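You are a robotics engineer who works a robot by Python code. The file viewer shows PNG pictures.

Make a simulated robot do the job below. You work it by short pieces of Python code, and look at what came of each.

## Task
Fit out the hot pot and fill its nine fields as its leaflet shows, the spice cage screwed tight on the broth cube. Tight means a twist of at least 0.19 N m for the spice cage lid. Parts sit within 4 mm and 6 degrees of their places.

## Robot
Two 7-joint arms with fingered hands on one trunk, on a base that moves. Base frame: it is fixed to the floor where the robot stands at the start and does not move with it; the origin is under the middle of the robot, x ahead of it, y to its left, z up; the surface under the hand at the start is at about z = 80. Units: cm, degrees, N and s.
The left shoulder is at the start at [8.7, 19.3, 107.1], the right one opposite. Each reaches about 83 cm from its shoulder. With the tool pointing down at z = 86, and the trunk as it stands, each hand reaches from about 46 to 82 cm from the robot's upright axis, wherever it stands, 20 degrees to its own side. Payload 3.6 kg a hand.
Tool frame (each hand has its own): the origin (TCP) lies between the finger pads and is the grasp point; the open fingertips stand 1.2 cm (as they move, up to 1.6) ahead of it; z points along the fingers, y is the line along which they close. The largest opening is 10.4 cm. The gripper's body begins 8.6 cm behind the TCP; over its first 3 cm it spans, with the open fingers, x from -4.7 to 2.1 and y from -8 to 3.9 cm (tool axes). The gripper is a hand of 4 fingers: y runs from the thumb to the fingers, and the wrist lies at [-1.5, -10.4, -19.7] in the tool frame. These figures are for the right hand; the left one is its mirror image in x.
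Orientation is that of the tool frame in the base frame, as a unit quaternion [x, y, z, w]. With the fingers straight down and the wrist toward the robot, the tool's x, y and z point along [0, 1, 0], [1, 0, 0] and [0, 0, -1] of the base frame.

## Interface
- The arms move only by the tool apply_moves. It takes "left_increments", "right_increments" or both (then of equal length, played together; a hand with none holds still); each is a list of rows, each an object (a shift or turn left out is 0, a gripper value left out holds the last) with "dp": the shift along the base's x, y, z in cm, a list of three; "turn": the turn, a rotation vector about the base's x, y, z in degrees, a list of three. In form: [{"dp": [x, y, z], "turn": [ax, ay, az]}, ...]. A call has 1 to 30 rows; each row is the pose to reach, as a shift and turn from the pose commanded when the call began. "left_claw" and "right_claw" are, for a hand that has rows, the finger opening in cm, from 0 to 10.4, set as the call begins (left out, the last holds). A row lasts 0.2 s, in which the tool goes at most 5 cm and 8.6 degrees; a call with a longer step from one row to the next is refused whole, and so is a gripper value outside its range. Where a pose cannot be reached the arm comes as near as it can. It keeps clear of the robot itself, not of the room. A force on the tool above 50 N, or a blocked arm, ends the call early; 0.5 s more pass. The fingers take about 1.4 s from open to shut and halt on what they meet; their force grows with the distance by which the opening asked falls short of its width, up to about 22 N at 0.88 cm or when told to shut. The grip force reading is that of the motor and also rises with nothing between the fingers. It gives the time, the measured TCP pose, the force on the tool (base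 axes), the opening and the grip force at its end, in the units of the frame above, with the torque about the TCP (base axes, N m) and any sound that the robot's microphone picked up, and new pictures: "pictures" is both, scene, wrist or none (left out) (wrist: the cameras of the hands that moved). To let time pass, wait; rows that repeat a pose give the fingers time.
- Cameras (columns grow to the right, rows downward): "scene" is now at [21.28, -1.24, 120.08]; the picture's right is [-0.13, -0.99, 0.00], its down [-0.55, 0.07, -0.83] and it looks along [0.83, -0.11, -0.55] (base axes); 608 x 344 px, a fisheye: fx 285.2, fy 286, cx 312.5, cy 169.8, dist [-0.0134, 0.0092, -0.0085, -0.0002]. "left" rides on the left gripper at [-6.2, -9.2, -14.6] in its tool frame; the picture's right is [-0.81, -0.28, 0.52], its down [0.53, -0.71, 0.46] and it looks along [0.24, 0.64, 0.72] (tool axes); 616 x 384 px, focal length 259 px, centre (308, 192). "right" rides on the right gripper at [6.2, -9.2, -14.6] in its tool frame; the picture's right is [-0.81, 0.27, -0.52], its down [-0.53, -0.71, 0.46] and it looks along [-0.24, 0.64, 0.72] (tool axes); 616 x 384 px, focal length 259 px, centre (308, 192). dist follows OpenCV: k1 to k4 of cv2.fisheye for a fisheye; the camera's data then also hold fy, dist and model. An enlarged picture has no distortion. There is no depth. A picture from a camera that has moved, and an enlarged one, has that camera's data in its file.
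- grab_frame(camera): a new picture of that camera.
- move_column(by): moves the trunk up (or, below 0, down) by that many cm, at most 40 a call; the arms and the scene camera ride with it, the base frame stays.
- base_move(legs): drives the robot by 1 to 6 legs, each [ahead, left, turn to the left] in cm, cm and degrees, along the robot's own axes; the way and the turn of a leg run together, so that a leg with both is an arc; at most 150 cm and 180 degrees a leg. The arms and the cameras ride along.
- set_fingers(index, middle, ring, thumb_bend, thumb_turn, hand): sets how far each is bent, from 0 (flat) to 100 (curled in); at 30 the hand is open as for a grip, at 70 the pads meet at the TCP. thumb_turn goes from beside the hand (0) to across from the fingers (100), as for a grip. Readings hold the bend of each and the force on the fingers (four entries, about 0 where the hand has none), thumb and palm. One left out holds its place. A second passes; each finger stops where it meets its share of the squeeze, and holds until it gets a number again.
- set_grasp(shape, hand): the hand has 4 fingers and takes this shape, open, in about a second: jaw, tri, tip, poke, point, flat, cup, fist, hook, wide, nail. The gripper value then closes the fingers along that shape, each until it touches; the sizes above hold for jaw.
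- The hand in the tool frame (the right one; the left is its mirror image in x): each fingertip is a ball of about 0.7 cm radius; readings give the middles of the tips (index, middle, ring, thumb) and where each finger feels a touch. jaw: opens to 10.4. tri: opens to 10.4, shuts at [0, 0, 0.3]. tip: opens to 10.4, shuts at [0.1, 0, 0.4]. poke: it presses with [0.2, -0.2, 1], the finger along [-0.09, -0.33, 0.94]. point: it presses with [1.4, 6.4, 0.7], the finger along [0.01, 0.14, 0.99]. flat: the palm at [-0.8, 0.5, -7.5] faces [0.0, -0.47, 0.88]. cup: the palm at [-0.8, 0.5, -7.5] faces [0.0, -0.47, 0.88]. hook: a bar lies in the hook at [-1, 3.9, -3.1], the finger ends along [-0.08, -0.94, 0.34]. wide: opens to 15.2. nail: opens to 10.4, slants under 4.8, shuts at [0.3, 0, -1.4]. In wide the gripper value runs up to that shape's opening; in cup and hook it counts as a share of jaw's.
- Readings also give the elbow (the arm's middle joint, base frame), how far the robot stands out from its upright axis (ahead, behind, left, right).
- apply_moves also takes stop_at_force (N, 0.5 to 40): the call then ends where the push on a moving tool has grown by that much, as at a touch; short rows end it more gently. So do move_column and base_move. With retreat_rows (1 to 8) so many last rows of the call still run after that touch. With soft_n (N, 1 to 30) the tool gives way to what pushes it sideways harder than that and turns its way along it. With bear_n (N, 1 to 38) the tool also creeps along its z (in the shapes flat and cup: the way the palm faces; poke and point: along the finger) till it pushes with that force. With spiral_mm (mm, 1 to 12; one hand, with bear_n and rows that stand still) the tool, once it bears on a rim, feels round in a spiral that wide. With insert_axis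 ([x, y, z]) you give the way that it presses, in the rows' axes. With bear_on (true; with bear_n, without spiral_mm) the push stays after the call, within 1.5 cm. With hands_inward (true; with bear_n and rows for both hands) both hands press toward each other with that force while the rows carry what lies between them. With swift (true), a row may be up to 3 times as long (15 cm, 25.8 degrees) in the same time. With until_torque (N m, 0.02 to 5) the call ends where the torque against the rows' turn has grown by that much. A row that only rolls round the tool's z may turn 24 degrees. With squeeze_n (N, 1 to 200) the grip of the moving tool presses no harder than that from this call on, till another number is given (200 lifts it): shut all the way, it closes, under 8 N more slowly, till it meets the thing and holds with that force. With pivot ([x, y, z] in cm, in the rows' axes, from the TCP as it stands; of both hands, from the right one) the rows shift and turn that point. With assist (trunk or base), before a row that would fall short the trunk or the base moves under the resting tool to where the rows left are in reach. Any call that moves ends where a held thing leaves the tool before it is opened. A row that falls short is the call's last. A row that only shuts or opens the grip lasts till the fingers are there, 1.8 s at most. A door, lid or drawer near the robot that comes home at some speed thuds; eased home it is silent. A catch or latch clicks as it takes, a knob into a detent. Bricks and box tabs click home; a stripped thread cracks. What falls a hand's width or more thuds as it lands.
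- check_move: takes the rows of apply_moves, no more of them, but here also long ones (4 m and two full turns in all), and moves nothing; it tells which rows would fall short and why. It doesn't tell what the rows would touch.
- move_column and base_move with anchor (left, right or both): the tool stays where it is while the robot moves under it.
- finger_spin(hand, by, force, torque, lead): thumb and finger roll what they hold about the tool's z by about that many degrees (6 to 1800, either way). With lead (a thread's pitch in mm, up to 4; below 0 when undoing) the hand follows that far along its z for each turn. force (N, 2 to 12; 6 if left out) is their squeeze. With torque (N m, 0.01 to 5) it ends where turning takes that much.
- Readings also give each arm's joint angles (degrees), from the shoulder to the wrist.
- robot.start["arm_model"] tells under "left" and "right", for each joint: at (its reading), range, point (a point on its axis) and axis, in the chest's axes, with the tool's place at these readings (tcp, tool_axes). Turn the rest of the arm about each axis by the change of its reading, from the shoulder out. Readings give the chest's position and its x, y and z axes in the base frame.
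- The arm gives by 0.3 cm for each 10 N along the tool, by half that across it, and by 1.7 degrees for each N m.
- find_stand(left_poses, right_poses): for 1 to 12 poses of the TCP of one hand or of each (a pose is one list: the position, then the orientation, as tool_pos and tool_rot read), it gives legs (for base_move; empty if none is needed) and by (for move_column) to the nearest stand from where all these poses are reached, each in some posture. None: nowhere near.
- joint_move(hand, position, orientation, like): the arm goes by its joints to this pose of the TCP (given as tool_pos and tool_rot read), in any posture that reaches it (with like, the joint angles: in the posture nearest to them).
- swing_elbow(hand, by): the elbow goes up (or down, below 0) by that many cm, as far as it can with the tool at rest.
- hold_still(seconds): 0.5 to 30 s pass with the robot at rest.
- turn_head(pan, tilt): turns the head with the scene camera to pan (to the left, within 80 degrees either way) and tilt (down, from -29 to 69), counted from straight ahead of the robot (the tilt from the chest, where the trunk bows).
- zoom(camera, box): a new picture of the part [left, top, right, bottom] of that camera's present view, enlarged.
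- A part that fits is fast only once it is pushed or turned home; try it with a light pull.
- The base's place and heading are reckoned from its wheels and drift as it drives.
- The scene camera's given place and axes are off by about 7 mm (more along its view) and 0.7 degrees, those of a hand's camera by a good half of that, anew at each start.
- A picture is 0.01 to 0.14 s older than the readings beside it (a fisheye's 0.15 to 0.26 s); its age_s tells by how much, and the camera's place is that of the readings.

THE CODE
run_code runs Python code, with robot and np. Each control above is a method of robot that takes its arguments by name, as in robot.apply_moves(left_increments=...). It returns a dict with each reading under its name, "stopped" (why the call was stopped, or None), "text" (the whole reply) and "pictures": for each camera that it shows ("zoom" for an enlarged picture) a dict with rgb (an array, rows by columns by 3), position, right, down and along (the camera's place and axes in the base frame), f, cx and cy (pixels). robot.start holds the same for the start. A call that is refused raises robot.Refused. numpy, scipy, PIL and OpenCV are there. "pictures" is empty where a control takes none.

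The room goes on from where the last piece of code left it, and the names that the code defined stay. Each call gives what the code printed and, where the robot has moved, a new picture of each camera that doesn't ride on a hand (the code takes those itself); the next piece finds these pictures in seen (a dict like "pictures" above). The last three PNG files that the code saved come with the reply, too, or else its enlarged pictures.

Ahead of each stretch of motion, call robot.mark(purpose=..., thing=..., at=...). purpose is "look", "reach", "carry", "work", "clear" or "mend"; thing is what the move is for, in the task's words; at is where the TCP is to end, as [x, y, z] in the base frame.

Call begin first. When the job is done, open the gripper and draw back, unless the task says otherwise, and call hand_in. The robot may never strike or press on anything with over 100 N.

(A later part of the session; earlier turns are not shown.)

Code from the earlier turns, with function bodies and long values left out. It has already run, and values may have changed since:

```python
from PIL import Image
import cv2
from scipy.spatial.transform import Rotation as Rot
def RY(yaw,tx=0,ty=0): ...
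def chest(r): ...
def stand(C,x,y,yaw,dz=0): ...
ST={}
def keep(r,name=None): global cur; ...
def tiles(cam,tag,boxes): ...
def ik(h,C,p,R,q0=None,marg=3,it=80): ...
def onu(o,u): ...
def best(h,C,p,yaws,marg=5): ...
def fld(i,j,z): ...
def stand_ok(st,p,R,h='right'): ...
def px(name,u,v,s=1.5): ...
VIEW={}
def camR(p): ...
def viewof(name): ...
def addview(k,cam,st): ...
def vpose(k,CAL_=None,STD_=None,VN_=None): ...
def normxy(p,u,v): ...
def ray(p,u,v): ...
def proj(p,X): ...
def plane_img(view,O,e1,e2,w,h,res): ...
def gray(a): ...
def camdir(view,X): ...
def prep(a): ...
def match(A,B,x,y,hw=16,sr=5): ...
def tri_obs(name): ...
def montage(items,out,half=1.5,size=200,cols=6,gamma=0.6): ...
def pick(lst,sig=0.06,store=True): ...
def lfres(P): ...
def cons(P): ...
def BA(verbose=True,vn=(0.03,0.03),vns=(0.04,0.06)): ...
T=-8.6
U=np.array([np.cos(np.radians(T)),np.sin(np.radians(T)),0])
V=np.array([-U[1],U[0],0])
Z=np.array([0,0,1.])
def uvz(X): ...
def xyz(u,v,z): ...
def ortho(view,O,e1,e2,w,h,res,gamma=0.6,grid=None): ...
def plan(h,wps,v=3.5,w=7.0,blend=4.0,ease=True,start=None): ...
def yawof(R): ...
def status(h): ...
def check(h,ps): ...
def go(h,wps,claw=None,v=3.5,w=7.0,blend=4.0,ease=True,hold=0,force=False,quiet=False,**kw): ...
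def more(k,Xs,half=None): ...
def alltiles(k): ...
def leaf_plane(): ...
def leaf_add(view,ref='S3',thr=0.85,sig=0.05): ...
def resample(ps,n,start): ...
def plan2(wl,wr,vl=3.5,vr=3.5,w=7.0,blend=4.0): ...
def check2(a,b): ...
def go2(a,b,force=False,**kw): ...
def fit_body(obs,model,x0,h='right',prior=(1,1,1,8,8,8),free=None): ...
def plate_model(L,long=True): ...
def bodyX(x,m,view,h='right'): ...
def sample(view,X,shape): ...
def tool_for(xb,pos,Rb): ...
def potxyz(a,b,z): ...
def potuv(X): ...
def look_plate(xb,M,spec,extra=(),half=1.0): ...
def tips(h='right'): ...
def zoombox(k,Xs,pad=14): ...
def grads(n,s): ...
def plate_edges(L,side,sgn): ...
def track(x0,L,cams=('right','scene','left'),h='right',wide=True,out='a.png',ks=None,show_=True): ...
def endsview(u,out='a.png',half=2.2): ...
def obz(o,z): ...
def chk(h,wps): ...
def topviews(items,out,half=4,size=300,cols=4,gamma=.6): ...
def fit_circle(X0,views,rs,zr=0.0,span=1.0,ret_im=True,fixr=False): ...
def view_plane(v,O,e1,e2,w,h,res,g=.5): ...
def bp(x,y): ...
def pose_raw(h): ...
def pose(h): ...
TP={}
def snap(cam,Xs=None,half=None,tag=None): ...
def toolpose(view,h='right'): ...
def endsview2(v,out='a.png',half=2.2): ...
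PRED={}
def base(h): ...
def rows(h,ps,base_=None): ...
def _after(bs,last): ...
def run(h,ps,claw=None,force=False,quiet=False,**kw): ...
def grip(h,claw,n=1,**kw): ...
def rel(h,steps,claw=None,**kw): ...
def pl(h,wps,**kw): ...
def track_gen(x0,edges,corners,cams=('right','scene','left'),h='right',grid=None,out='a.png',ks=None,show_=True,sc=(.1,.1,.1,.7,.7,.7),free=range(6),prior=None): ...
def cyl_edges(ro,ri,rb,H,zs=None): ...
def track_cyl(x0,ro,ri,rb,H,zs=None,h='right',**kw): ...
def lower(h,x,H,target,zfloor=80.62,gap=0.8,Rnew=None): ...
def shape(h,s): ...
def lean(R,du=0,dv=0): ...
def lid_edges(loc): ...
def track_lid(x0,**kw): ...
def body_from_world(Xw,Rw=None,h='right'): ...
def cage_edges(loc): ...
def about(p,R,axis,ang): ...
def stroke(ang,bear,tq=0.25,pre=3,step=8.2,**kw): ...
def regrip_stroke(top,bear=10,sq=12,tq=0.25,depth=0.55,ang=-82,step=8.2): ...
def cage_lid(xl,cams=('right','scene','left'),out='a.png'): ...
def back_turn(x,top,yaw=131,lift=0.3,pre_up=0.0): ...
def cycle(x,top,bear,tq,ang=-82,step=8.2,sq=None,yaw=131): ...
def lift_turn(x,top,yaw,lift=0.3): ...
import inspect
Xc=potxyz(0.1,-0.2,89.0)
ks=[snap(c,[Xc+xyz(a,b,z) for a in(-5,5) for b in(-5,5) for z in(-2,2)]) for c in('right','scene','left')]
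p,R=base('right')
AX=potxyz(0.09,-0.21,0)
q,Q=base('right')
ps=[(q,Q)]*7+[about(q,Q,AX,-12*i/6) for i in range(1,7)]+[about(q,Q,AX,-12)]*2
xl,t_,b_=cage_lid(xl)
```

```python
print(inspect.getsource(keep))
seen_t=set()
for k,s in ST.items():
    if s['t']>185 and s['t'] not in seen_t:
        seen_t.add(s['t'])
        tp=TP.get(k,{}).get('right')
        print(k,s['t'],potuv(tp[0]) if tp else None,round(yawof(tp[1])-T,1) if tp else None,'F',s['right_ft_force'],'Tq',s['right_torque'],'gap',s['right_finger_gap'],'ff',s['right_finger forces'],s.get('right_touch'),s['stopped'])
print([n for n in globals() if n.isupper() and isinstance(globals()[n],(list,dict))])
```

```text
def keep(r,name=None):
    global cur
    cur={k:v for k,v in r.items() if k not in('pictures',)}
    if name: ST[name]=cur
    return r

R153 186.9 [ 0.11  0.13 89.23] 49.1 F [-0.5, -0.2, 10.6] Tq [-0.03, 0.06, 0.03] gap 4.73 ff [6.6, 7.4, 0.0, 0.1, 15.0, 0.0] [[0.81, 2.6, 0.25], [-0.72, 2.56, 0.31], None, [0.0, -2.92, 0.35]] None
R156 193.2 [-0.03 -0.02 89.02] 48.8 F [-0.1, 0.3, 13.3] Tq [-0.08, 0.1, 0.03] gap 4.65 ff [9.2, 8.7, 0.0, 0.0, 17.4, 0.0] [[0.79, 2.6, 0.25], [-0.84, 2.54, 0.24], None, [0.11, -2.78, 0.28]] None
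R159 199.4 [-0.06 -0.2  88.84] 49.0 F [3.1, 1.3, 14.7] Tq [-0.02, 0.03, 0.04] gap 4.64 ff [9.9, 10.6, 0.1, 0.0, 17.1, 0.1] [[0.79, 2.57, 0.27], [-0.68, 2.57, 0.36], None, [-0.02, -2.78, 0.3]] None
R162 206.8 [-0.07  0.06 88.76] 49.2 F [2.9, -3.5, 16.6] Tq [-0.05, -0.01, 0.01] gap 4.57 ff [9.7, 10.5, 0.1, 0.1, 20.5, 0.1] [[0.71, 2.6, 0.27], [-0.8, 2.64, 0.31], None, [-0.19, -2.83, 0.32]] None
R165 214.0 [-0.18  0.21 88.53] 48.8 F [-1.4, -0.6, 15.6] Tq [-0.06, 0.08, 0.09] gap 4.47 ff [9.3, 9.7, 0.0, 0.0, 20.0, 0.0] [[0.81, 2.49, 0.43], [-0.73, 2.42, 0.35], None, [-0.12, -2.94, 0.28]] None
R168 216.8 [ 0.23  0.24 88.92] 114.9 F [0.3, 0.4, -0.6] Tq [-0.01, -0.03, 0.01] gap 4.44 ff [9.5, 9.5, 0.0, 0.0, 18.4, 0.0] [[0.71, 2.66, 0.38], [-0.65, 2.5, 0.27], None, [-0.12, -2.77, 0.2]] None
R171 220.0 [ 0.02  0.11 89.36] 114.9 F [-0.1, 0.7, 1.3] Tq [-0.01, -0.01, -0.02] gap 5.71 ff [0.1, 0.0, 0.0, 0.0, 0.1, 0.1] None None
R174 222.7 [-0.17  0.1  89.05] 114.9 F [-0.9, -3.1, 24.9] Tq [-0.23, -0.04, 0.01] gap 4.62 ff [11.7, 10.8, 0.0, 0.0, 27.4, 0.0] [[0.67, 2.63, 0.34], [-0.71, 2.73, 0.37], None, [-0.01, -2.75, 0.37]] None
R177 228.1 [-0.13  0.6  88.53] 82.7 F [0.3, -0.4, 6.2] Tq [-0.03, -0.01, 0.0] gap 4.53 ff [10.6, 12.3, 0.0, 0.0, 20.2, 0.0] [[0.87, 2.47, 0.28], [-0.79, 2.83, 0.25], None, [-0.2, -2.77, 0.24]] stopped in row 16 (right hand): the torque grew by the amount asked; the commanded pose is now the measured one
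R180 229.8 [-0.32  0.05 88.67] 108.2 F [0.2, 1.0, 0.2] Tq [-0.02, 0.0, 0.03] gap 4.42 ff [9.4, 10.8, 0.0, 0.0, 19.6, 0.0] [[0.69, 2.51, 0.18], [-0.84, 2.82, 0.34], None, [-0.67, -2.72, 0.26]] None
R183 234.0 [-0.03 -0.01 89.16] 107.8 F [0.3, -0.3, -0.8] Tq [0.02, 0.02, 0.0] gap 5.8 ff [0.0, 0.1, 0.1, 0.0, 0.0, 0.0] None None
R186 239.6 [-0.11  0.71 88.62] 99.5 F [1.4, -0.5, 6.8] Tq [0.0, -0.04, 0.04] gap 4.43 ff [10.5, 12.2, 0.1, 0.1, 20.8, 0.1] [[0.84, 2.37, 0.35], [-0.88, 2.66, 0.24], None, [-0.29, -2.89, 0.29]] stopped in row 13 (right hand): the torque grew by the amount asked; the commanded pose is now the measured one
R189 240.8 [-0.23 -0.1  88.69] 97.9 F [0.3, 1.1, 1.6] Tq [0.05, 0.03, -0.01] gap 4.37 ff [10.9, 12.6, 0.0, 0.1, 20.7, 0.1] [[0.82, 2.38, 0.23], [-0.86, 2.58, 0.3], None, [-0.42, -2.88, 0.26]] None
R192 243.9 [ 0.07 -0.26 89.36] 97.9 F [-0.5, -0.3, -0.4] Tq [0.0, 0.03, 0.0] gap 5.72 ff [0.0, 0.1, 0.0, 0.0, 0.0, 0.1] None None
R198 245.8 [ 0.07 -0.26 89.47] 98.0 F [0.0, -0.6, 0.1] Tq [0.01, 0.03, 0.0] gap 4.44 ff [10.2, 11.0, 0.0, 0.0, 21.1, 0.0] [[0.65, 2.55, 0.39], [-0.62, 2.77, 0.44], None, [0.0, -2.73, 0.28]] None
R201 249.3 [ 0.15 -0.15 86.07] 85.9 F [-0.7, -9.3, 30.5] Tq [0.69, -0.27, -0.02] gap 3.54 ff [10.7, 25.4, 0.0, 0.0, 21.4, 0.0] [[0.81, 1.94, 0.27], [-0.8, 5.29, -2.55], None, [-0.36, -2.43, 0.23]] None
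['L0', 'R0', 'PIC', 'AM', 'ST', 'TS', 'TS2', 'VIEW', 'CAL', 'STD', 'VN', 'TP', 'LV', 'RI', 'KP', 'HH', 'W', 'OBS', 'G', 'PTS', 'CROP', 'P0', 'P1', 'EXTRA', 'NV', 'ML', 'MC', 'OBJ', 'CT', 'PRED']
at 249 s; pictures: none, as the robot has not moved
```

```python
xl,t_,b_=cage_lid(body_from_world(potxyz(0.1,-0.2,89.72)))
def RSIDE(phi):
    z=np.cos(np.radians(phi))*U+np.sin(np.radians(phi))*V;x=-Z;y=np.cross(z,x);return Rot.from_matrix(np.c_[x,y,z])
status('left')
pL,RL=base('left')
for phi in(-20,-35,-45,-55,-65,-80):
    R=RSIDE(phi);X=potxyz(0,0,96.7);pre=X-R.apply([0,0,7])
    print(phi,round(np.degrees((R*RL.inv()).magnitude())),chk('left',[(pre,R),(X,R)]))
q,Q=base('right')
print(chk('right',[(q+Z*14,Q),(potxyz(0,0,103.4),RY(T+105)),(potxyz(0,0,103.4),RY(T+45))]))
```

```text
t 249.3 x [ 0.46 -0.14 -3.64  2.76  1.59 -0.01] scores [-197, -197, -197, -197, -188, -186]
   lid top [-0.35 -0.36 89.71] cage bottom [-0.57 -0.54 80.31] tilt(u,v) [-1.3  -1.11]
t=249.3 left uvz=[ 43.89  51.95 102.24] yaw-T=0.10 ztilt(u,v)=[-0.01  0.09] F=[0.7, -1.3, -0.2] Tq=[0.03, -0.03, -0.01] gap=10.36 grip=0.1 ff=[0.0, 0.1, 0.1, 0.1, 0.0, 0.1] stopped=None
   tips [[-0.56, 5.76, 0.3], [1.15, 5.9, 0.39], [2.84, 5.95, 0.02], [-0.01, -5.91, 0.24]] q [105.3, 64.6, -40.3, 108.7, 88.2, -87.1, 7.0] elbow [  9.66  54.09 105.62] trunk [-31.4, 22.2]
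   >> ['left_mean force: [0.1, 0.1, 0.39]', 'right_mean force: [-0.51, -8.27, 30.66]', 'right_touch: [[0.81, 1.94, 0.27], [-0.8, 5.29, -2.55], -, [-0.36, -2.43, 0.23]]', "right joints allow a turn about the tool's z of: [160.0, -170.0]"]
-20 109 left hand would fall short: row 1 (row 1: joint 4 at its end (1 is at the shoulder); short by 5.2 cm and 27.0 degrees; another posture of the arm reaches the last pose; with assist the robot looks for a place from which the rows are in reach)
-35 102 every row is in reach
-45 98 every row is in reach
-55 95 every row is in reach
-65 93 every row is in reach
-80 90 every row is in reach
every row is in reach
at 249 s; pictures: scene, a.png
```

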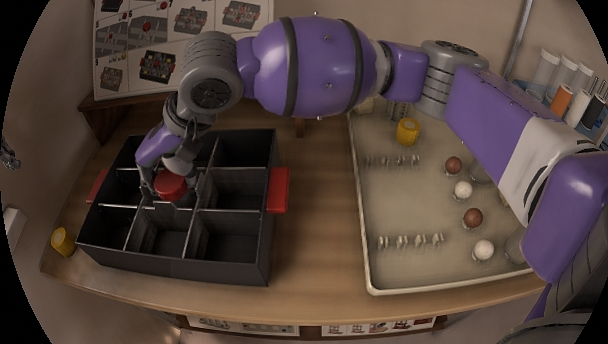

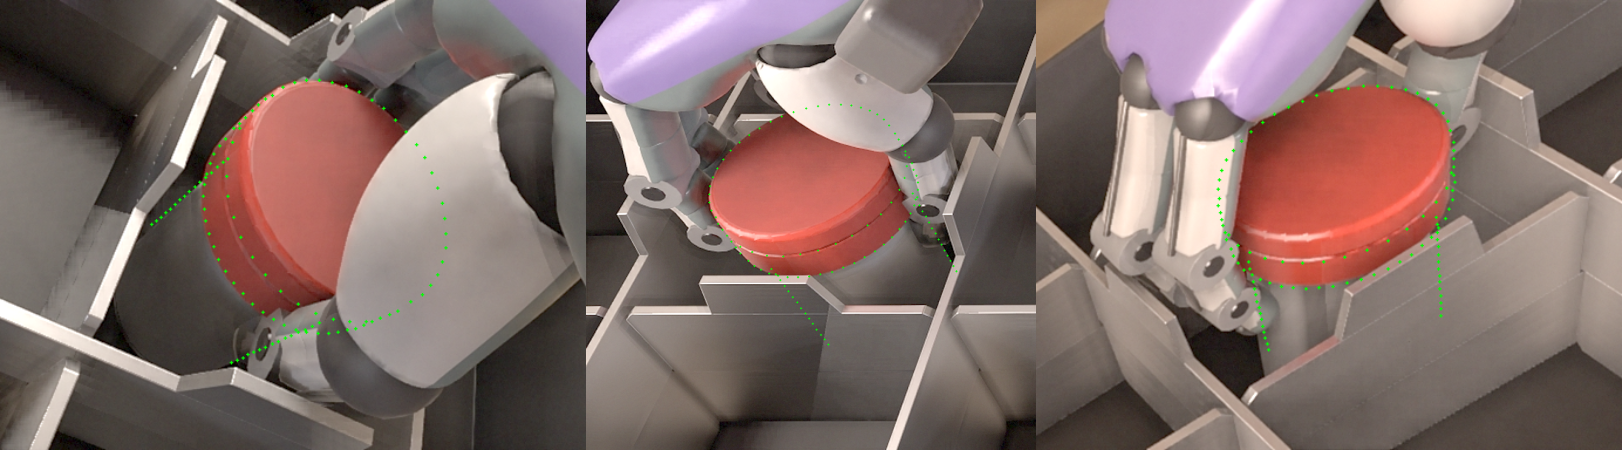

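```python
q,Q=base('right')
robot.mark(purpose='mend',thing='spice cage',at=[float(a) for a in q+Z*14])
dz=[0.4,0.9,1.5,2.2,3.2,4.8,7.0,9.5,12.0,14.0,15.0,15.3]
rel('right',[(0,0,d) for d in dz])
PRED.pop('right',None)
xl,t_,b_=cage_lid(xl)
```

```text
t=252.0 right uvz=[58.65 30.64 99.62] yaw-T=85.84 ztilt(u,v)=[-0.35 -0.69] F=[0.2, 0.1, -0.9] Tq=[0.0, -0.01, 0.08] gap=3.41 grip=22.1 ff=[11.0, 8.7, 0.0, 0.1, 19.9, 0.0] stopped=None
   tips [[0.9, 2.52, 0.35], [-0.85, 2.2, 0.35], [-2.42, -0.5, -6.57], [-0.33, -2.47, 0.16]] q [122.7, 32.8, -68.6, 105.3, 82.8, -76.2, 20.1] elbow [ 64.44  -6.57 109.35] trunk [-31.4, 22.2]
   >> ['right_touch: [[0.98, 2.06, 0.31], [-0.81, 1.81, 0.3], -, [-0.18, -2.29, 0.16]]', "right joints allow a turn about the tool's z of: [180.0, -110.0]"]
t 252.0 x [ 0.54  0.22 -3.23  3.15  1.13 -0.01] scores [-186, -186, -186, -186, -186, -185]
   lid top [ -0.27  -0.01 102.85] cage bottom [-0.55 -0.62 93.47] tilt(u,v) [-1.69 -3.75]
at 252 s; pictures: scene, a.png
```

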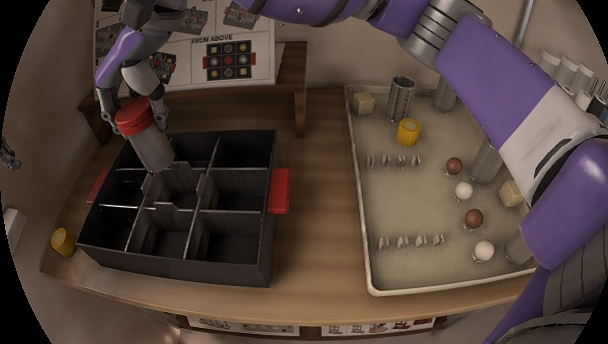

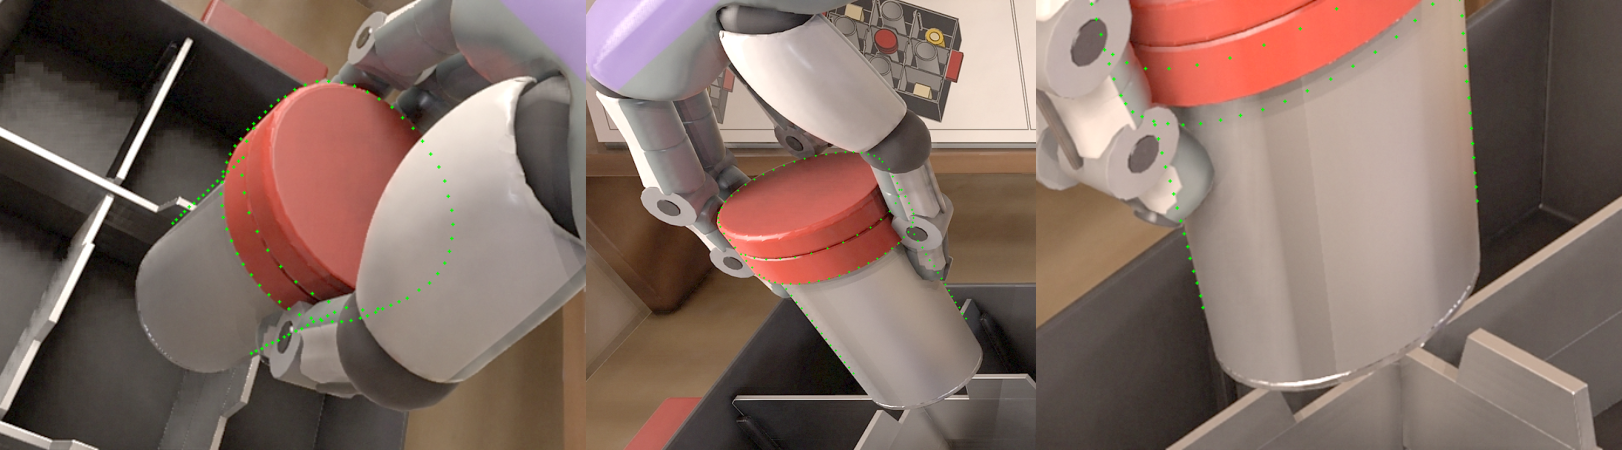

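```python
def cage_full(xl,cams=('right','scene','left'),out='a.png',bottom=True,**kw):
    def ed(loc):
        A=lid_edges(loc);E=[];a0=np.arctan2(loc[1],loc[0]);da=np.arccos(2.35/np.hypot(*loc[:2]))
        for a in(a0+da,a0-da):
            for z in np.linspace(3,8.8,30): E.append(([2.35*np.cos(a),2.35*np.sin(a),z],[0,0,1],.7))
        if bottom:
            for a in np.linspace(a0-da,a0+da,40): E.append(([2.35*np.cos(a),2.35*np.sin(a),9.1],[-np.sin(a),np.cos(a),0],1))
        B=[np.array([e[i] for e in E],float) for i in range(3)];return [np.concatenate([a,b]) for a,b in zip(A,B)]
    x,k=track_gen(xl,ed,[[a*3.2,b*3.2,z] for a in(-1,1) for b in(-1,1) for z in(0,9.3)],free=range(5),cams=cams,out=out,**kw)
    t,b=potuv(bodyX(x,np.zeros(3),k)),potuv(bodyX(x,np.array([0,0,9.1]),k));print('   lid top',t,'cage bottom',b,'tilt(u,v)',np.degrees((b-t)[:2]/9.1));return x,t,b
x2=xl.copy();x2[2]-=0.3
xl,t_,b_=cage_full(x2,grid=[.4,.4,.5,4,4,0])
kS=snap('scene',[potxyz(a,b,88) for a in(-12,0,12) for b in(-15,-5,5,15)]);kL=snap('left',[potxyz(a,b,88) for a in(-12,0,12) for b in(-15,-5,5,15)])
def potview(ks,z,out,res=0.05,extra=None):
    ims=[]
    for k in ks:
        im=ortho(k,potxyz(15,18,z),-(potxyz(0,1,0)-potxyz(0,0,0)),-(potxyz(1,0,0)-potxyz(0,0,0)),36,30,res).copy()
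        P=lambda a,b:(int(round((18-b)/res-.5)),int(round((15-a)/res-.5)))
        for a in(-12,-4,4,12):
            for b in np.arange(-15,15.1,1): cv2.circle(im,P(a,b),1,(0,255,0),-1)
        for b in(-15,-5,5,15):
            for a in np.arange(-12,12.1,1): cv2.circle(im,P(a,b),1,(0,255,0),-1)
        ims.append(im)
    Image.fromarray(np.hstack(ims)).save(out)
potview([kS,kL],87.2,'b.png')
```

```text
t 252.0 x [ 0.57  0.15 -3.28  2.3   0.46 -0.01] scores [-232, -232, -231, -231, -231, -229]
   lid top [ -0.3   -0.07 102.9 ] cage bottom [-0.45 -0.54 93.82] tilt(u,v) [-0.96 -2.96]
at 252 s; pictures: a.png, b.png
```

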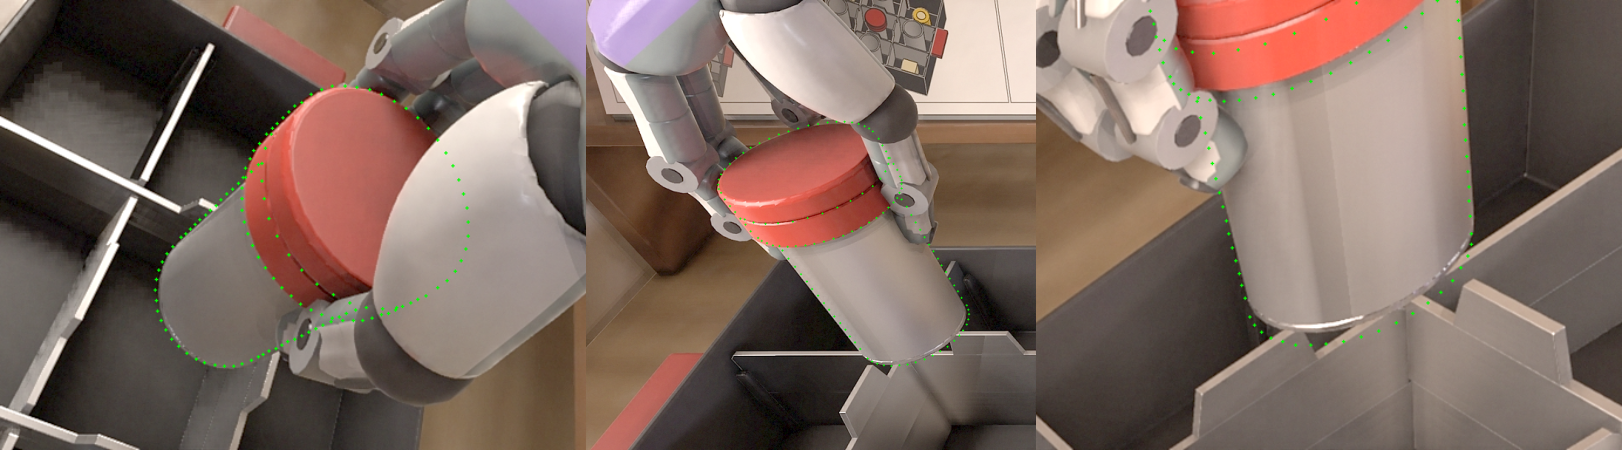

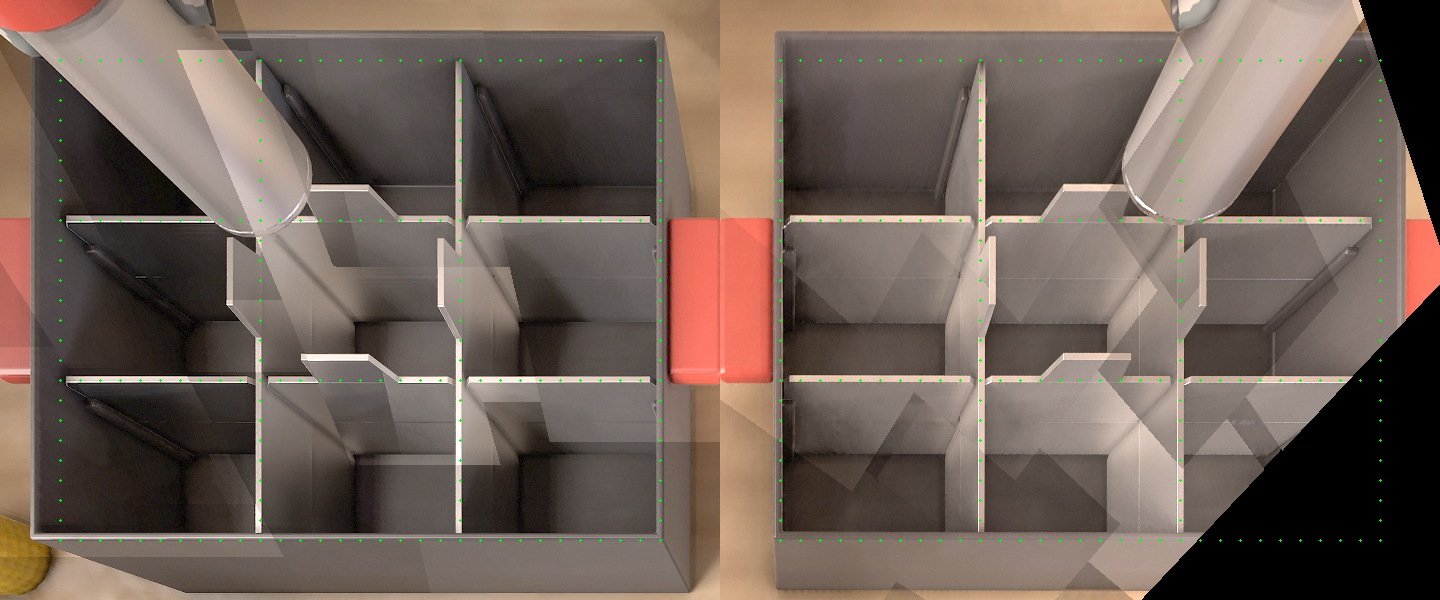

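```python
pR,RR_=pose('right')
tp,tR=tool_for(xl,potxyz(0,0,104.0),RY(yawof(RR_)))
RLs=RSIDE(-50);XL=potxyz(0,0,97.1)-RLs.apply([0,-0.15,0.0])
robot.mark(purpose='reach',thing='spice cage',at=[float(a) for a in XL])
shape('left','tri')
a,b=plan2([(XL-RLs.apply([0,0,10])+Z*0.7,RLs),(XL,RLs)],[(tp,tR)],vl=2.5,vr=0.3,w=7.5,blend=5)
print(len(a),check2(a,b)[:200])
go2(a,b,left_claw=7.6)
xl,t_,b_=cage_full(xl,grid=[.3,.3,.3,2,2,0])
pL,RL=pose('left');k=list(VIEW)[-1]
for z in(0,9.1): print('cage axis in left tool',RL.inv().apply(bodyX(xl,np.array([0,0,z]),k)-pL))
```

```text
t=252.9 left uvz=[ 43.99  52.09 102.06] yaw-T=0.02 ztilt(u,v)=[-0.05  0.  ] F=[-0.2, 0.4, 0.4] Tq=[-0.02, 0.0, -0.03] gap=10.19 grip=0.0 ff=[0.1, 0.0, 0.1, 0.1, 0.0, 0.1] stopped=None
   tips [[-0.81, 5.87, 0.3], [0.86, 5.9, 0.36], [2.62, -0.81, -5.02], [-0.01, -5.91, 0.24]] q [105.0, 64.7, -40.4, 108.8, 88.1, -86.9, 7.0] elbow [  9.37  54.24 105.81] trunk [-31.4, 22.2]
   >> ['right_touch: [[0.85, 2.1, 0.32], [-0.76, 1.78, 0.24], -, [-0.27, -2.2, 0.14]]']
19 every row is in reach
left fingertips at the last pose, as now bent (base frame): [[67.6, 24.7, 98.0], [67.7, 24.7, 96.3], [59.1, 25.9, 94.7], [57.6, 18.7, 97.2]]
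right fingertips at the last pose, as
t=257.1 left uvz=[58.61 30.94 97.12] yaw-T=39.77 ztilt(u,v)=[ 36.65 -44.04] F=[-0.6, -0.1, -0.4] Tq=[0.05, -0.01, -0.05] gap=7.68 grip=0.1 ff=[0.0, 0.1, 0.0, 0.1, 0.0, 0.1] stopped=None
   tips [[-0.98, 4.52, 0.4], [0.91, 4.42, 0.42], [2.57, -0.71, -5.49], [-0.07, -4.61, 0.25]] q [98.1, 57.6, -86.7, 124.5, 140.4, 22.5, 19.3] elbow [ 13.01  53.21 100.39] trunk [-31.4, 22.2]
   >> ['right_touch: [[0.91, 2.17, 0.29], [-0.87, 1.7, 0.33], -, [-0.26, -2.33, 0.18]]', "left joints allow a turn about the tool's z of: [360.0, -170.0]", "right joints allow a turn about the tool's z of: [190.0, -120.0]"]
t=257.1 right uvz=[ 58.88  31.03 100.72] yaw-T=85.95 ztilt(u,v)=[0.76 2.12] F=[-0.4, -0.4, -0.3] Tq=[0.01, -0.04, -0.02] gap=3.44 grip=22.6 ff=[10.4, 8.7, 0.1, 0.0, 19.3, 0.1] stopped=None
   tips [[0.9, 2.52, 0.35], [-0.85, 2.2, 0.35], [-2.42, -0.5, -6.57], [-0.33, -2.47, 0.16]] q [123.6, 34.0, -68.2, 106.3, 82.5, -74.1, 20.1] elbow [ 64.1   -6.72 109.69] trunk [-31.4, 22.2]
   >> ['right_touch: [[0.91, 2.17, 0.29], [-0.87, 1.7, 0.33], -, [-0.26, -2.33, 0.18]]', "left joints allow a turn about the tool's z of: [360.0, -170.0]", "right joints allow a turn about the tool's z of: [190.0, -120.0]"]
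t 257.1 x [ 0.44  0.11 -3.44  2.34 -0.12 -0.01] scores [-286, -286, -286, -286, -286, -286]
   lid top [ -0.     0.1  104.16] cage bottom [ 0.11  0.06 95.06] tilt(u,v) [ 0.71 -0.22]
cage axis in left tool [-7.03 -0.09 -0.19]
cage axis in left tool [ 2.07 -0.04 -0.11]
at 257 s; pictures: scene, a.png
```

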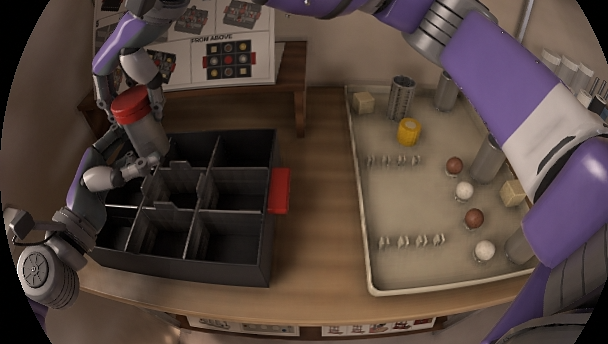

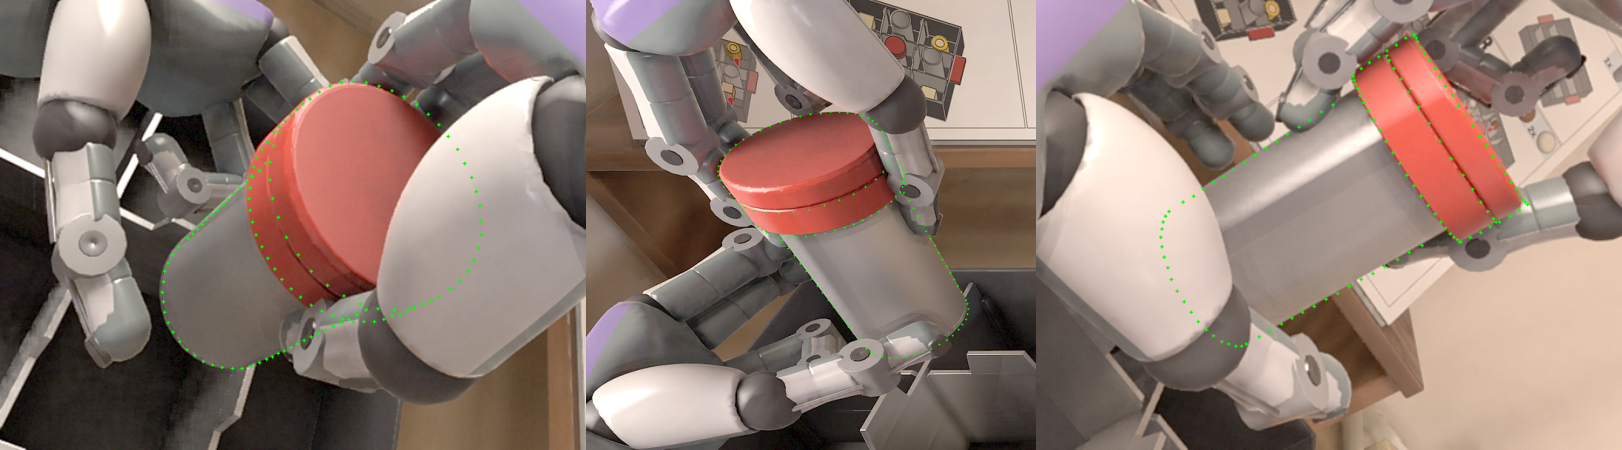

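```python
grip('left',0,n=3,squeeze_n=200);status('right')
xl,t_,b_=cage_full(xl,grid=[.2,.2,.2,2,2,0])
```

```text
t=259.4 left uvz=[58.61 30.95 97.13] yaw-T=39.75 ztilt(u,v)=[ 36.64 -44.05] F=[0.3, 0.4, 0.9] Tq=[-0.03, 0.0, 0.01] gap=3.61 grip=22.3 ff=[10.8, 10.9, 0.0, 0.1, 20.7, 0.1] stopped=None
   tips [[-0.81, 2.5, 0.44], [0.89, 2.46, 0.4], [2.54, -0.67, -6.0], [0.01, -2.97, 0.38]] q [98.1, 57.6, -86.7, 124.5, 140.4, 22.4, 19.3] elbow [ 13.01  53.21 100.39] trunk [-31.4, 22.2]
   >> ['left_mean force: [0.26, 0.23, 0.0]', 'left_touch: [[-0.8, 2.1, 0.43], [0.94, 1.98, 0.21], -, [-0.01, -2.52, 0.31]]', 'right_mean force: [-0.23, -0.12, -0.55]', 'right_touch: [[0.77, 2.17, 0.3], [-0.85, 1.81, 0.3], -, [-0.3, -2.29, 0.18]]', "left joints allow a turn about the tool's z of: [360.0, -170.0]"]
t=259.4 right uvz=[ 58.87  31.03 100.71] yaw-T=85.93 ztilt(u,v)=[0.69 2.12] F=[-0.3, 0.5, -0.8] Tq=[-0.03, 0.02, -0.02] gap=3.43 grip=22.5 ff=[10.5, 9.2, 0.0, 0.0, 19.8, 0.0] stopped=None
   tips [[0.8, 2.52, 0.4], [-0.85, 2.2, 0.35], [-2.42, -0.5, -6.57], [-0.33, -2.47, 0.16]] q [123.6, 34.0, -68.2, 106.3, 82.5, -74.1, 20.2] elbow [ 64.1   -6.72 109.69] trunk [-31.4, 22.2]
   >> ['left_mean force: [0.26, 0.23, 0.0]', 'left_touch: [[-0.8, 2.1, 0.43], [0.94, 1.98, 0.21], -, [-0.01, -2.52, 0.31]]', 'right_mean force: [-0.23, -0.12, -0.55]', 'right_touch: [[0.77, 2.17, 0.3], [-0.85, 1.81, 0.3], -, [-0.3, -2.29, 0.18]]', "left joints allow a turn about the tool's z of: [360.0, -170.0]"]
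t 259.4 x [ 0.4   0.1  -3.46  2.25  0.51 -0.01] scores [-257, -257, -257, -257, -257, -257]
   lid top [  0.03   0.08 104.17] cage bottom [ 0.03  0.07 95.07] tilt(u,v) [ 0.03 -0.09]
at 259 s; pictures: scene, a.png
```

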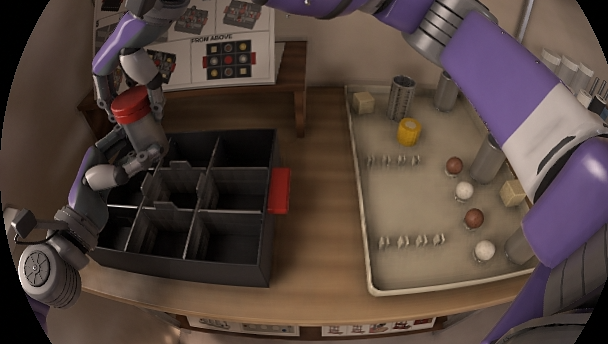

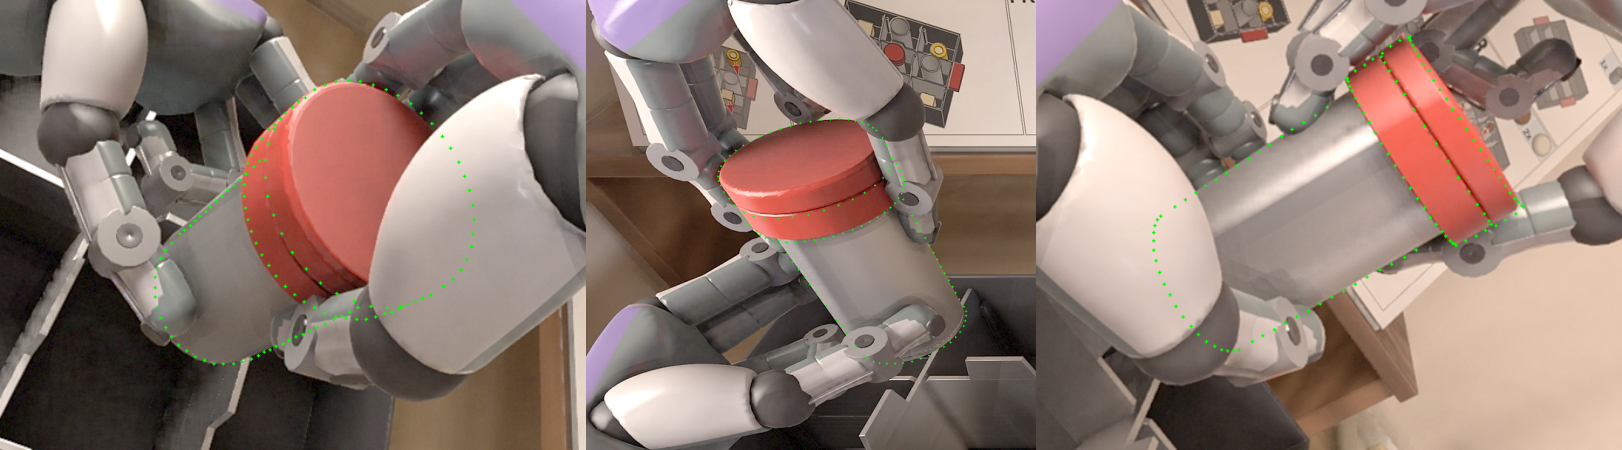

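```python
Rg=RY(T+112);Xg=potxyz(0.03,0.08,103.5)
robot.mark(purpose='reach',thing='spice cage lid',at=[float(a) for a in Xg])
grip('right',6.8,n=1,quiet=True)
q,Q=base('right')
run('right',pl('right',[(potxyz(0.15,0.08,102.0),Rot.from_euler('z',6,degrees=True)*Q),(Xg,Rg)],v=1.2,w=7,blend=1.5))
status('left')
xl,t_,b_=cage_full(body_from_world(potxyz(0.03,0.08,104.17)),grid=[.3,.3,.3,3,3,0])
```

```text
t=262.5 right uvz=[ 58.36  30.9  103.54] yaw-T=111.91 ztilt(u,v)=[-0.03 -0.1 ] F=[0.3, 0.3, -0.2] Tq=[-0.01, -0.01, 0.01] gap=6.72 grip=0.1 ff=[0.1, 0.1, 0.0, 0.0, 0.0, 0.1] stopped=None
   tips [[0.9, 4.13, 0.41], [-0.87, 4.06, 0.37], [-2.5, -0.71, -5.54], [-0.03, -4.2, 0.32]] q [123.9, 28.4, -62.8, 91.8, 100.3, -81.6, -13.3] elbow [ 64.27  -3.84 109.73] trunk [-31.4, 22.2]
   >> ['left_touch: [[-0.86, 1.96, 0.46], [0.79, 1.96, 0.39], -, [0.12, -2.5, 0.32]]', "right joints allow a turn about the tool's z of: [190.0, -80.0]"]
t=262.5 left uvz=[58.6  30.94 97.1 ] yaw-T=39.74 ztilt(u,v)=[ 36.63 -44.06] F=[-0.7, 0.2, -0.3] Tq=[0.01, 0.01, -0.01] gap=3.43 grip=21.9 ff=[10.8, 11.2, 0.0, 0.1, 22.3, 0.0] stopped=None
   tips [[-0.92, 2.37, 0.46], [0.89, 2.55, 0.41], [2.55, -0.45, -6.49], [0.17, -3.03, 0.29]] q [98.1, 57.6, -86.7, 124.5, 140.4, 22.4, 19.3] elbow [ 13.01  53.21 100.39] trunk [-31.4, 22.2]
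   >> ['left_touch: [[-0.86, 1.96, 0.46], [0.79, 1.96, 0.39], -, [0.12, -2.5, 0.32]]', "right joints allow a turn about the tool's z of: [190.0, -80.0]"]
t 262.5 x [ 0.11  0.04 -0.56 -0.38 -1.8  -0.  ] scores [-292, -292, -292, -292, -292, -279]
   lid top [ -0.17  -0.04 104.1 ] cage bottom [ 0.07  0.11 95.  ] tilt(u,v) [1.49 0.93]
at 262 s; pictures: scene, a.png
```

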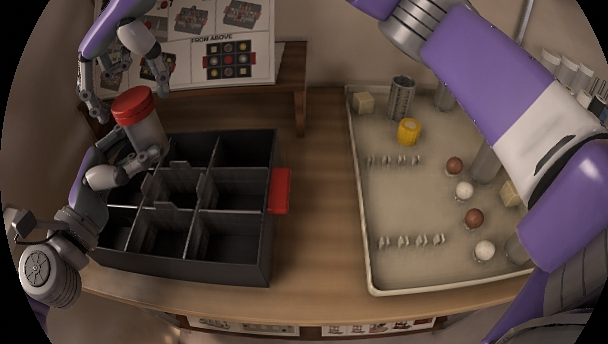

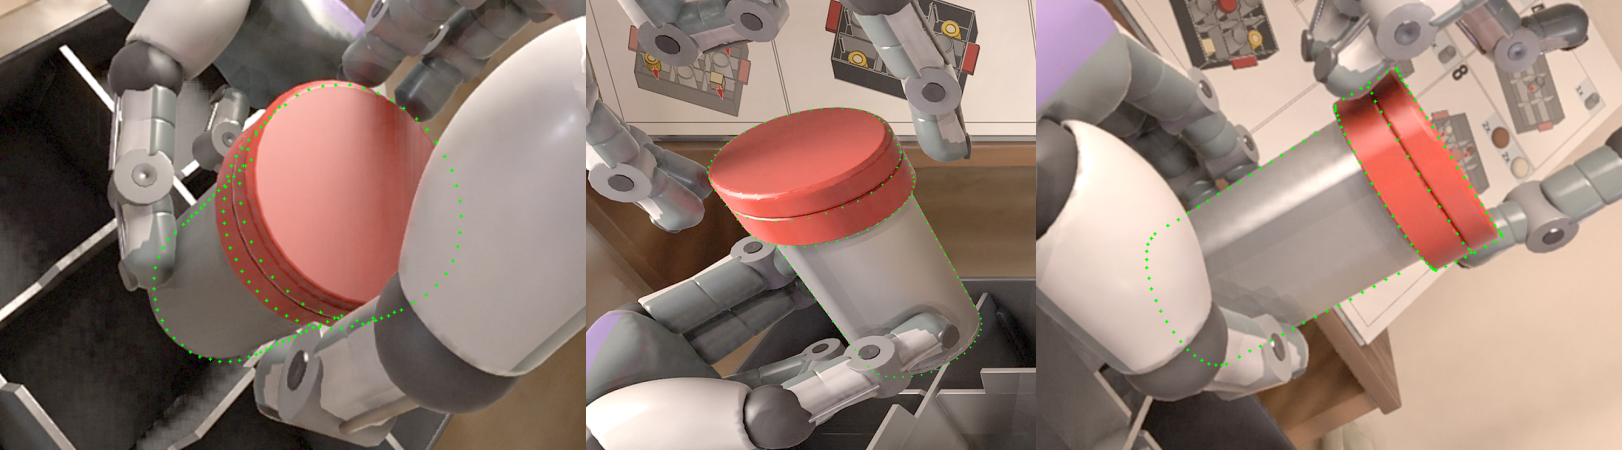

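```python
p,R=pose('right')
robot.mark(purpose='work',thing='spice cage lid',at=[float(a) for a in p])
grip('right',0,n=3,squeeze_n=200)
AX=p+R.apply([0.06,0.0,0])
q,Q=base('right')
run('right',[about(q,Q,AX,-1.8*i) for i in range(1,31)],until_torque=0.27);status('left')
xl,t_,b_=cage_full(xl,grid=[.3,.3,.3,3,3,0])
```

```text
t=264.2 right uvz=[ 58.4   30.88 103.51] yaw-T=111.79 ztilt(u,v)=[-0.03 -0.15] F=[1.1, -0.1, -0.5] Tq=[-0.05, -0.02, -0.01] gap=4.48 grip=22.5 ff=[10.7, 10.2, 0.0, 0.0, 20.8, 0.0] stopped=None
   tips [[0.9, 3.12, 0.31], [-0.84, 2.92, 0.38], [-2.49, -0.69, -6.08], [0.09, -3.18, 0.28]] q [123.9, 28.5, -62.8, 91.8, 100.2, -81.6, -13.2] elbow [ 64.27  -3.84 109.73] trunk [-31.4, 22.2]
   >> ['left_mean force: [-0.28, -0.22, -0.03]', 'left_touch: [[-0.98, 2.02, 0.39], [0.81, 2.02, 0.43], -, [-0.01, -2.66, 0.28]]', 'right_mean force: [0.36, 0.04, 0.15]', 'right_touch: [[0.79, 2.76, 0.26], [-0.83, 2.5, 0.43], -, [0.04, -2.78, 0.33]]', "right joints allow a turn about the tool's z of: [190.0, -80.0]"]
t=269.4 right uvz=[ 58.33  31.   103.52] yaw-T=89.88 ztilt(u,v)=[-0.3   0.22] F=[0.5, 1.1, 0.0] Tq=[0.02, -0.01, 0.2] gap=4.31 grip=21.8 ff=[12.4, 9.6, 0.0, 0.1, 21.4, 0.0] stopped=stopped in row 14 (right hand): the torque grew by the amount asked; the commanded pose is now the measured one
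   tips [[0.9, 3.12, 0.31], [-0.82, 3.02, 0.38], [-2.53, -0.4, -6.58], [0.17, -3.17, 0.3]] q [126.2, 31.5, -66.4, 101.5, 88.4, -77.9, 14.7] elbow [ 64.03  -5.45 111.14] trunk [-31.6, 22.0]
   >> ['left_touch: [[-0.89, 1.89, 0.31], [0.82, 1.87, 0.32], -, [-0.09, -2.38, 0.15]]', 'right_touch: [[0.91, 2.62, 0.3], [-0.77, 2.45, 0.43], -, [0.11, -2.72, 0.26]]', "right joints allow a turn about the tool's z of: [170.0, -100.0]", 'stopped in row 14 (right hand): the torque grew by the amount asked; the commanded pose is now the measured one']
t=269.4 left uvz=[58.52 30.82 97.01] yaw-T=38.84 ztilt(u,v)=[ 35.93 -44.63] F=[-0.5, -1.6, -0.4] Tq=[0.04, -0.06, -0.21] gap=3.33 grip=22.0 ff=[9.7, 10.1, 0.0, 0.0, 18.6, 0.1] stopped=stopped in row 14 (right hand): the torque grew by the amount asked; the commanded pose is now the measured one
   tips [[-0.85, 2.32, 0.34], [0.79, 2.26, 0.42], [2.55, -0.45, -6.49], [-0.12, -2.8, 0.31]] q [97.3, 57.5, -86.0, 123.8, 139.0, 21.0, 20.2] elbow [ 12.74  53.22 100.13] trunk [-31.6, 22.0]
   >> ['left_touch: [[-0.89, 1.89, 0.31], [0.82, 1.87, 0.32], -, [-0.09, -2.38, 0.15]]', 'right_touch: [[0.91, 2.62, 0.3], [-0.77, 2.45, 0.43], -, [0.11, -2.72, 0.26]]', "right joints allow a turn about the tool's z of: [170.0, -100.0]", 'stopped in row 14 (right hand): the torque grew by the amount asked; the commanded pose is now the measured one']
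t 269.4 x [ 0.38  0.05 -0.64 -2.27 -2.27 -0.  ] scores [-242, -242, -242, -242, -242, -238]
   lid top [ -0.45   0.1  104.16] cage bottom [-0.14  0.5  95.08] tilt(u,v) [1.97 2.49]
at 269 s; pictures: scene, a.png
```

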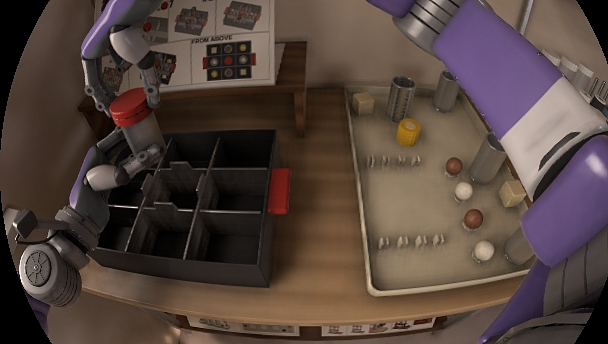

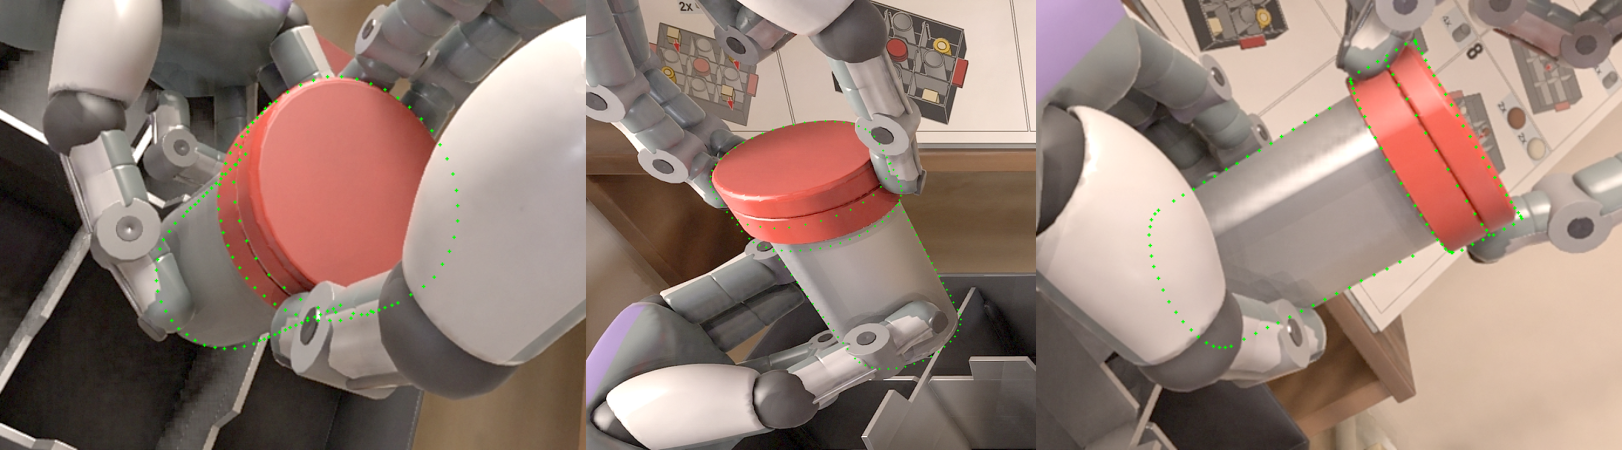

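```python
PRED.pop('right',None)
q,Q=base('right');AX=q+Q.apply([0.2,0.0,0])
run('right',[about(q,Q,AX,-1.2*i) for i in range(1,4)],until_torque=0.17);status('left')
```

```text
t=270.5 right uvz=[ 58.52  30.93 103.5 ] yaw-T=86.11 ztilt(u,v)=[-0.4   0.28] F=[0.8, 2.6, 0.2] Tq=[0.04, 0.04, 0.32] gap=4.3 grip=22.2 ff=[12.2, 10.4, 0.0, 0.0, 21.5, 0.1] stopped=None
   tips [[0.9, 3.12, 0.31], [-0.82, 3.02, 0.38], [-2.53, -0.4, -6.58], [0.05, -3.16, 0.24]] q [126.7, 31.8, -66.9, 102.8, 86.4, -78.2, 19.5] elbow [ 64.36  -5.68 111.46] trunk [-31.6, 22.0]
   >> ['left_touch: [[-0.87, 2.04, 0.28], [0.75, 1.88, 0.36], -, [-0.1, -2.33, 0.22]]', 'right_touch: [[0.97, 2.71, 0.43], [-0.68, 2.64, 0.35], -, [0.0, -2.86, 0.26]]', "right joints allow a turn about the tool's z of: [160.0, -100.0]"]
t=270.5 left uvz=[58.43 30.74 97.05] yaw-T=38.67 ztilt(u,v)=[ 35.8  -44.73] F=[0.6, -0.4, 0.1] Tq=[0.04, 0.02, -0.27] gap=3.29 grip=22.3 ff=[10.8, 10.2, 0.0, 0.1, 18.8, 0.1] stopped=None
   tips [[-0.85, 2.32, 0.34], [0.79, 2.26, 0.42], [2.55, -0.45, -6.49], [-0.09, -2.68, 0.22]] q [97.3, 57.4, -86.0, 123.8, 139.1, 20.9, 20.2] elbow [ 12.74  53.22 100.13] trunk [-31.6, 22.0]
   >> ['left_touch: [[-0.87, 2.04, 0.28], [0.75, 1.88, 0.36], -, [-0.1, -2.33, 0.22]]', 'right_touch: [[0.97, 2.71, 0.43], [-0.68, 2.64, 0.35], -, [0.0, -2.86, 0.26]]', "right joints allow a turn about the tool's z of: [160.0, -100.0]"]
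at 270 s; pictures: scene
```

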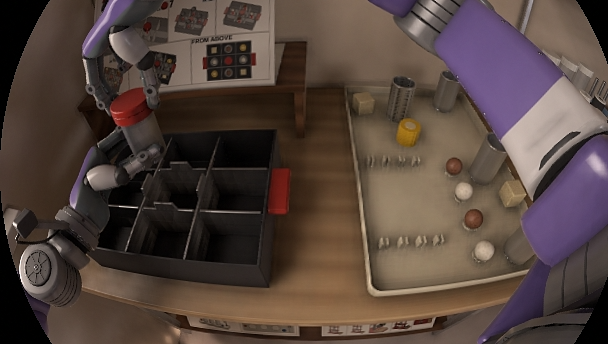

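```python
PARKL=xyz(43.9,52.2,102)
robot.mark(purpose='clear',thing='spice cage',at=[float(a) for a in PARKL])
grip('left',7.4,n=1,quiet=True)
q,Q=base('left')
run('left',pl('left',[(q-Q.apply([0,0,9])+Z*0.7,Q),(PARKL,RY(T+0))],v=2.8,w=7.5,blend=5))
status('right')
xl,t_,b_=cage_full(xl,cams=('right','scene'),grid=[.3,.3,.3,3,3,0])
```

```text
t=276.1 left uvz=[ 43.86  52.11 102.03] yaw-T=-0.00 ztilt(u,v)=[-0.13  0.08] F=[0.3, -0.6, 0.3] Tq=[0.01, -0.02, 0.02] gap=7.54 grip=0.1 ff=[0.0, 0.1, 0.0, 0.0, 0.0, 0.0] stopped=None
   tips [[-0.87, 4.45, 0.43], [0.93, 4.43, 0.44], [2.45, -0.7, -5.44], [-0.06, -4.5, 0.27]] q [105.2, 65.2, -40.9, 108.9, 88.3, -86.5, 6.8] elbow [  9.29  54.09 105.81] trunk [-31.6, 22.0]
   >> ['right_touch: [[0.76, 2.62, 0.29], [-0.85, 2.47, 0.39], -, [-0.02, -2.76, 0.21]]', "left joints allow a turn about the tool's z of: [140.0, -180.0]"]
t=276.1 right uvz=[ 58.43  30.97 103.49] yaw-T=85.67 ztilt(u,v)=[-0.35  0.16] F=[0.7, 0.5, -0.1] Tq=[-0.03, 0.0, -0.01] gap=4.18 grip=22.9 ff=[11.0, 10.8, 0.0, 0.0, 21.5, 0.0] stopped=None
   tips [[0.89, 2.98, 0.4], [-0.92, 2.9, 0.31], [-2.53, -0.4, -6.58], [-0.07, -3.19, 0.33]] q [126.7, 31.7, -67.0, 102.9, 86.1, -78.3, 20.0] elbow [ 64.36  -5.68 111.46] trunk [-31.6, 22.0]
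   >> ['right_touch: [[0.76, 2.62, 0.29], [-0.85, 2.47, 0.39], -, [-0.02, -2.76, 0.21]]', "left joints allow a turn about the tool's z of: [140.0, -180.0]"]
t 276.1 x [ 0.31 -0.18 -0.83 -1.7   0.2  -0.  ] scores [-233, -233, -233, -233, -233, -232]
   lid top [ -0.29  -0.12 104.32] cage bottom [-0.36  0.17 95.23] tilt(u,v) [-0.43  1.86]
at 276 s; pictures: scene, a.png
```

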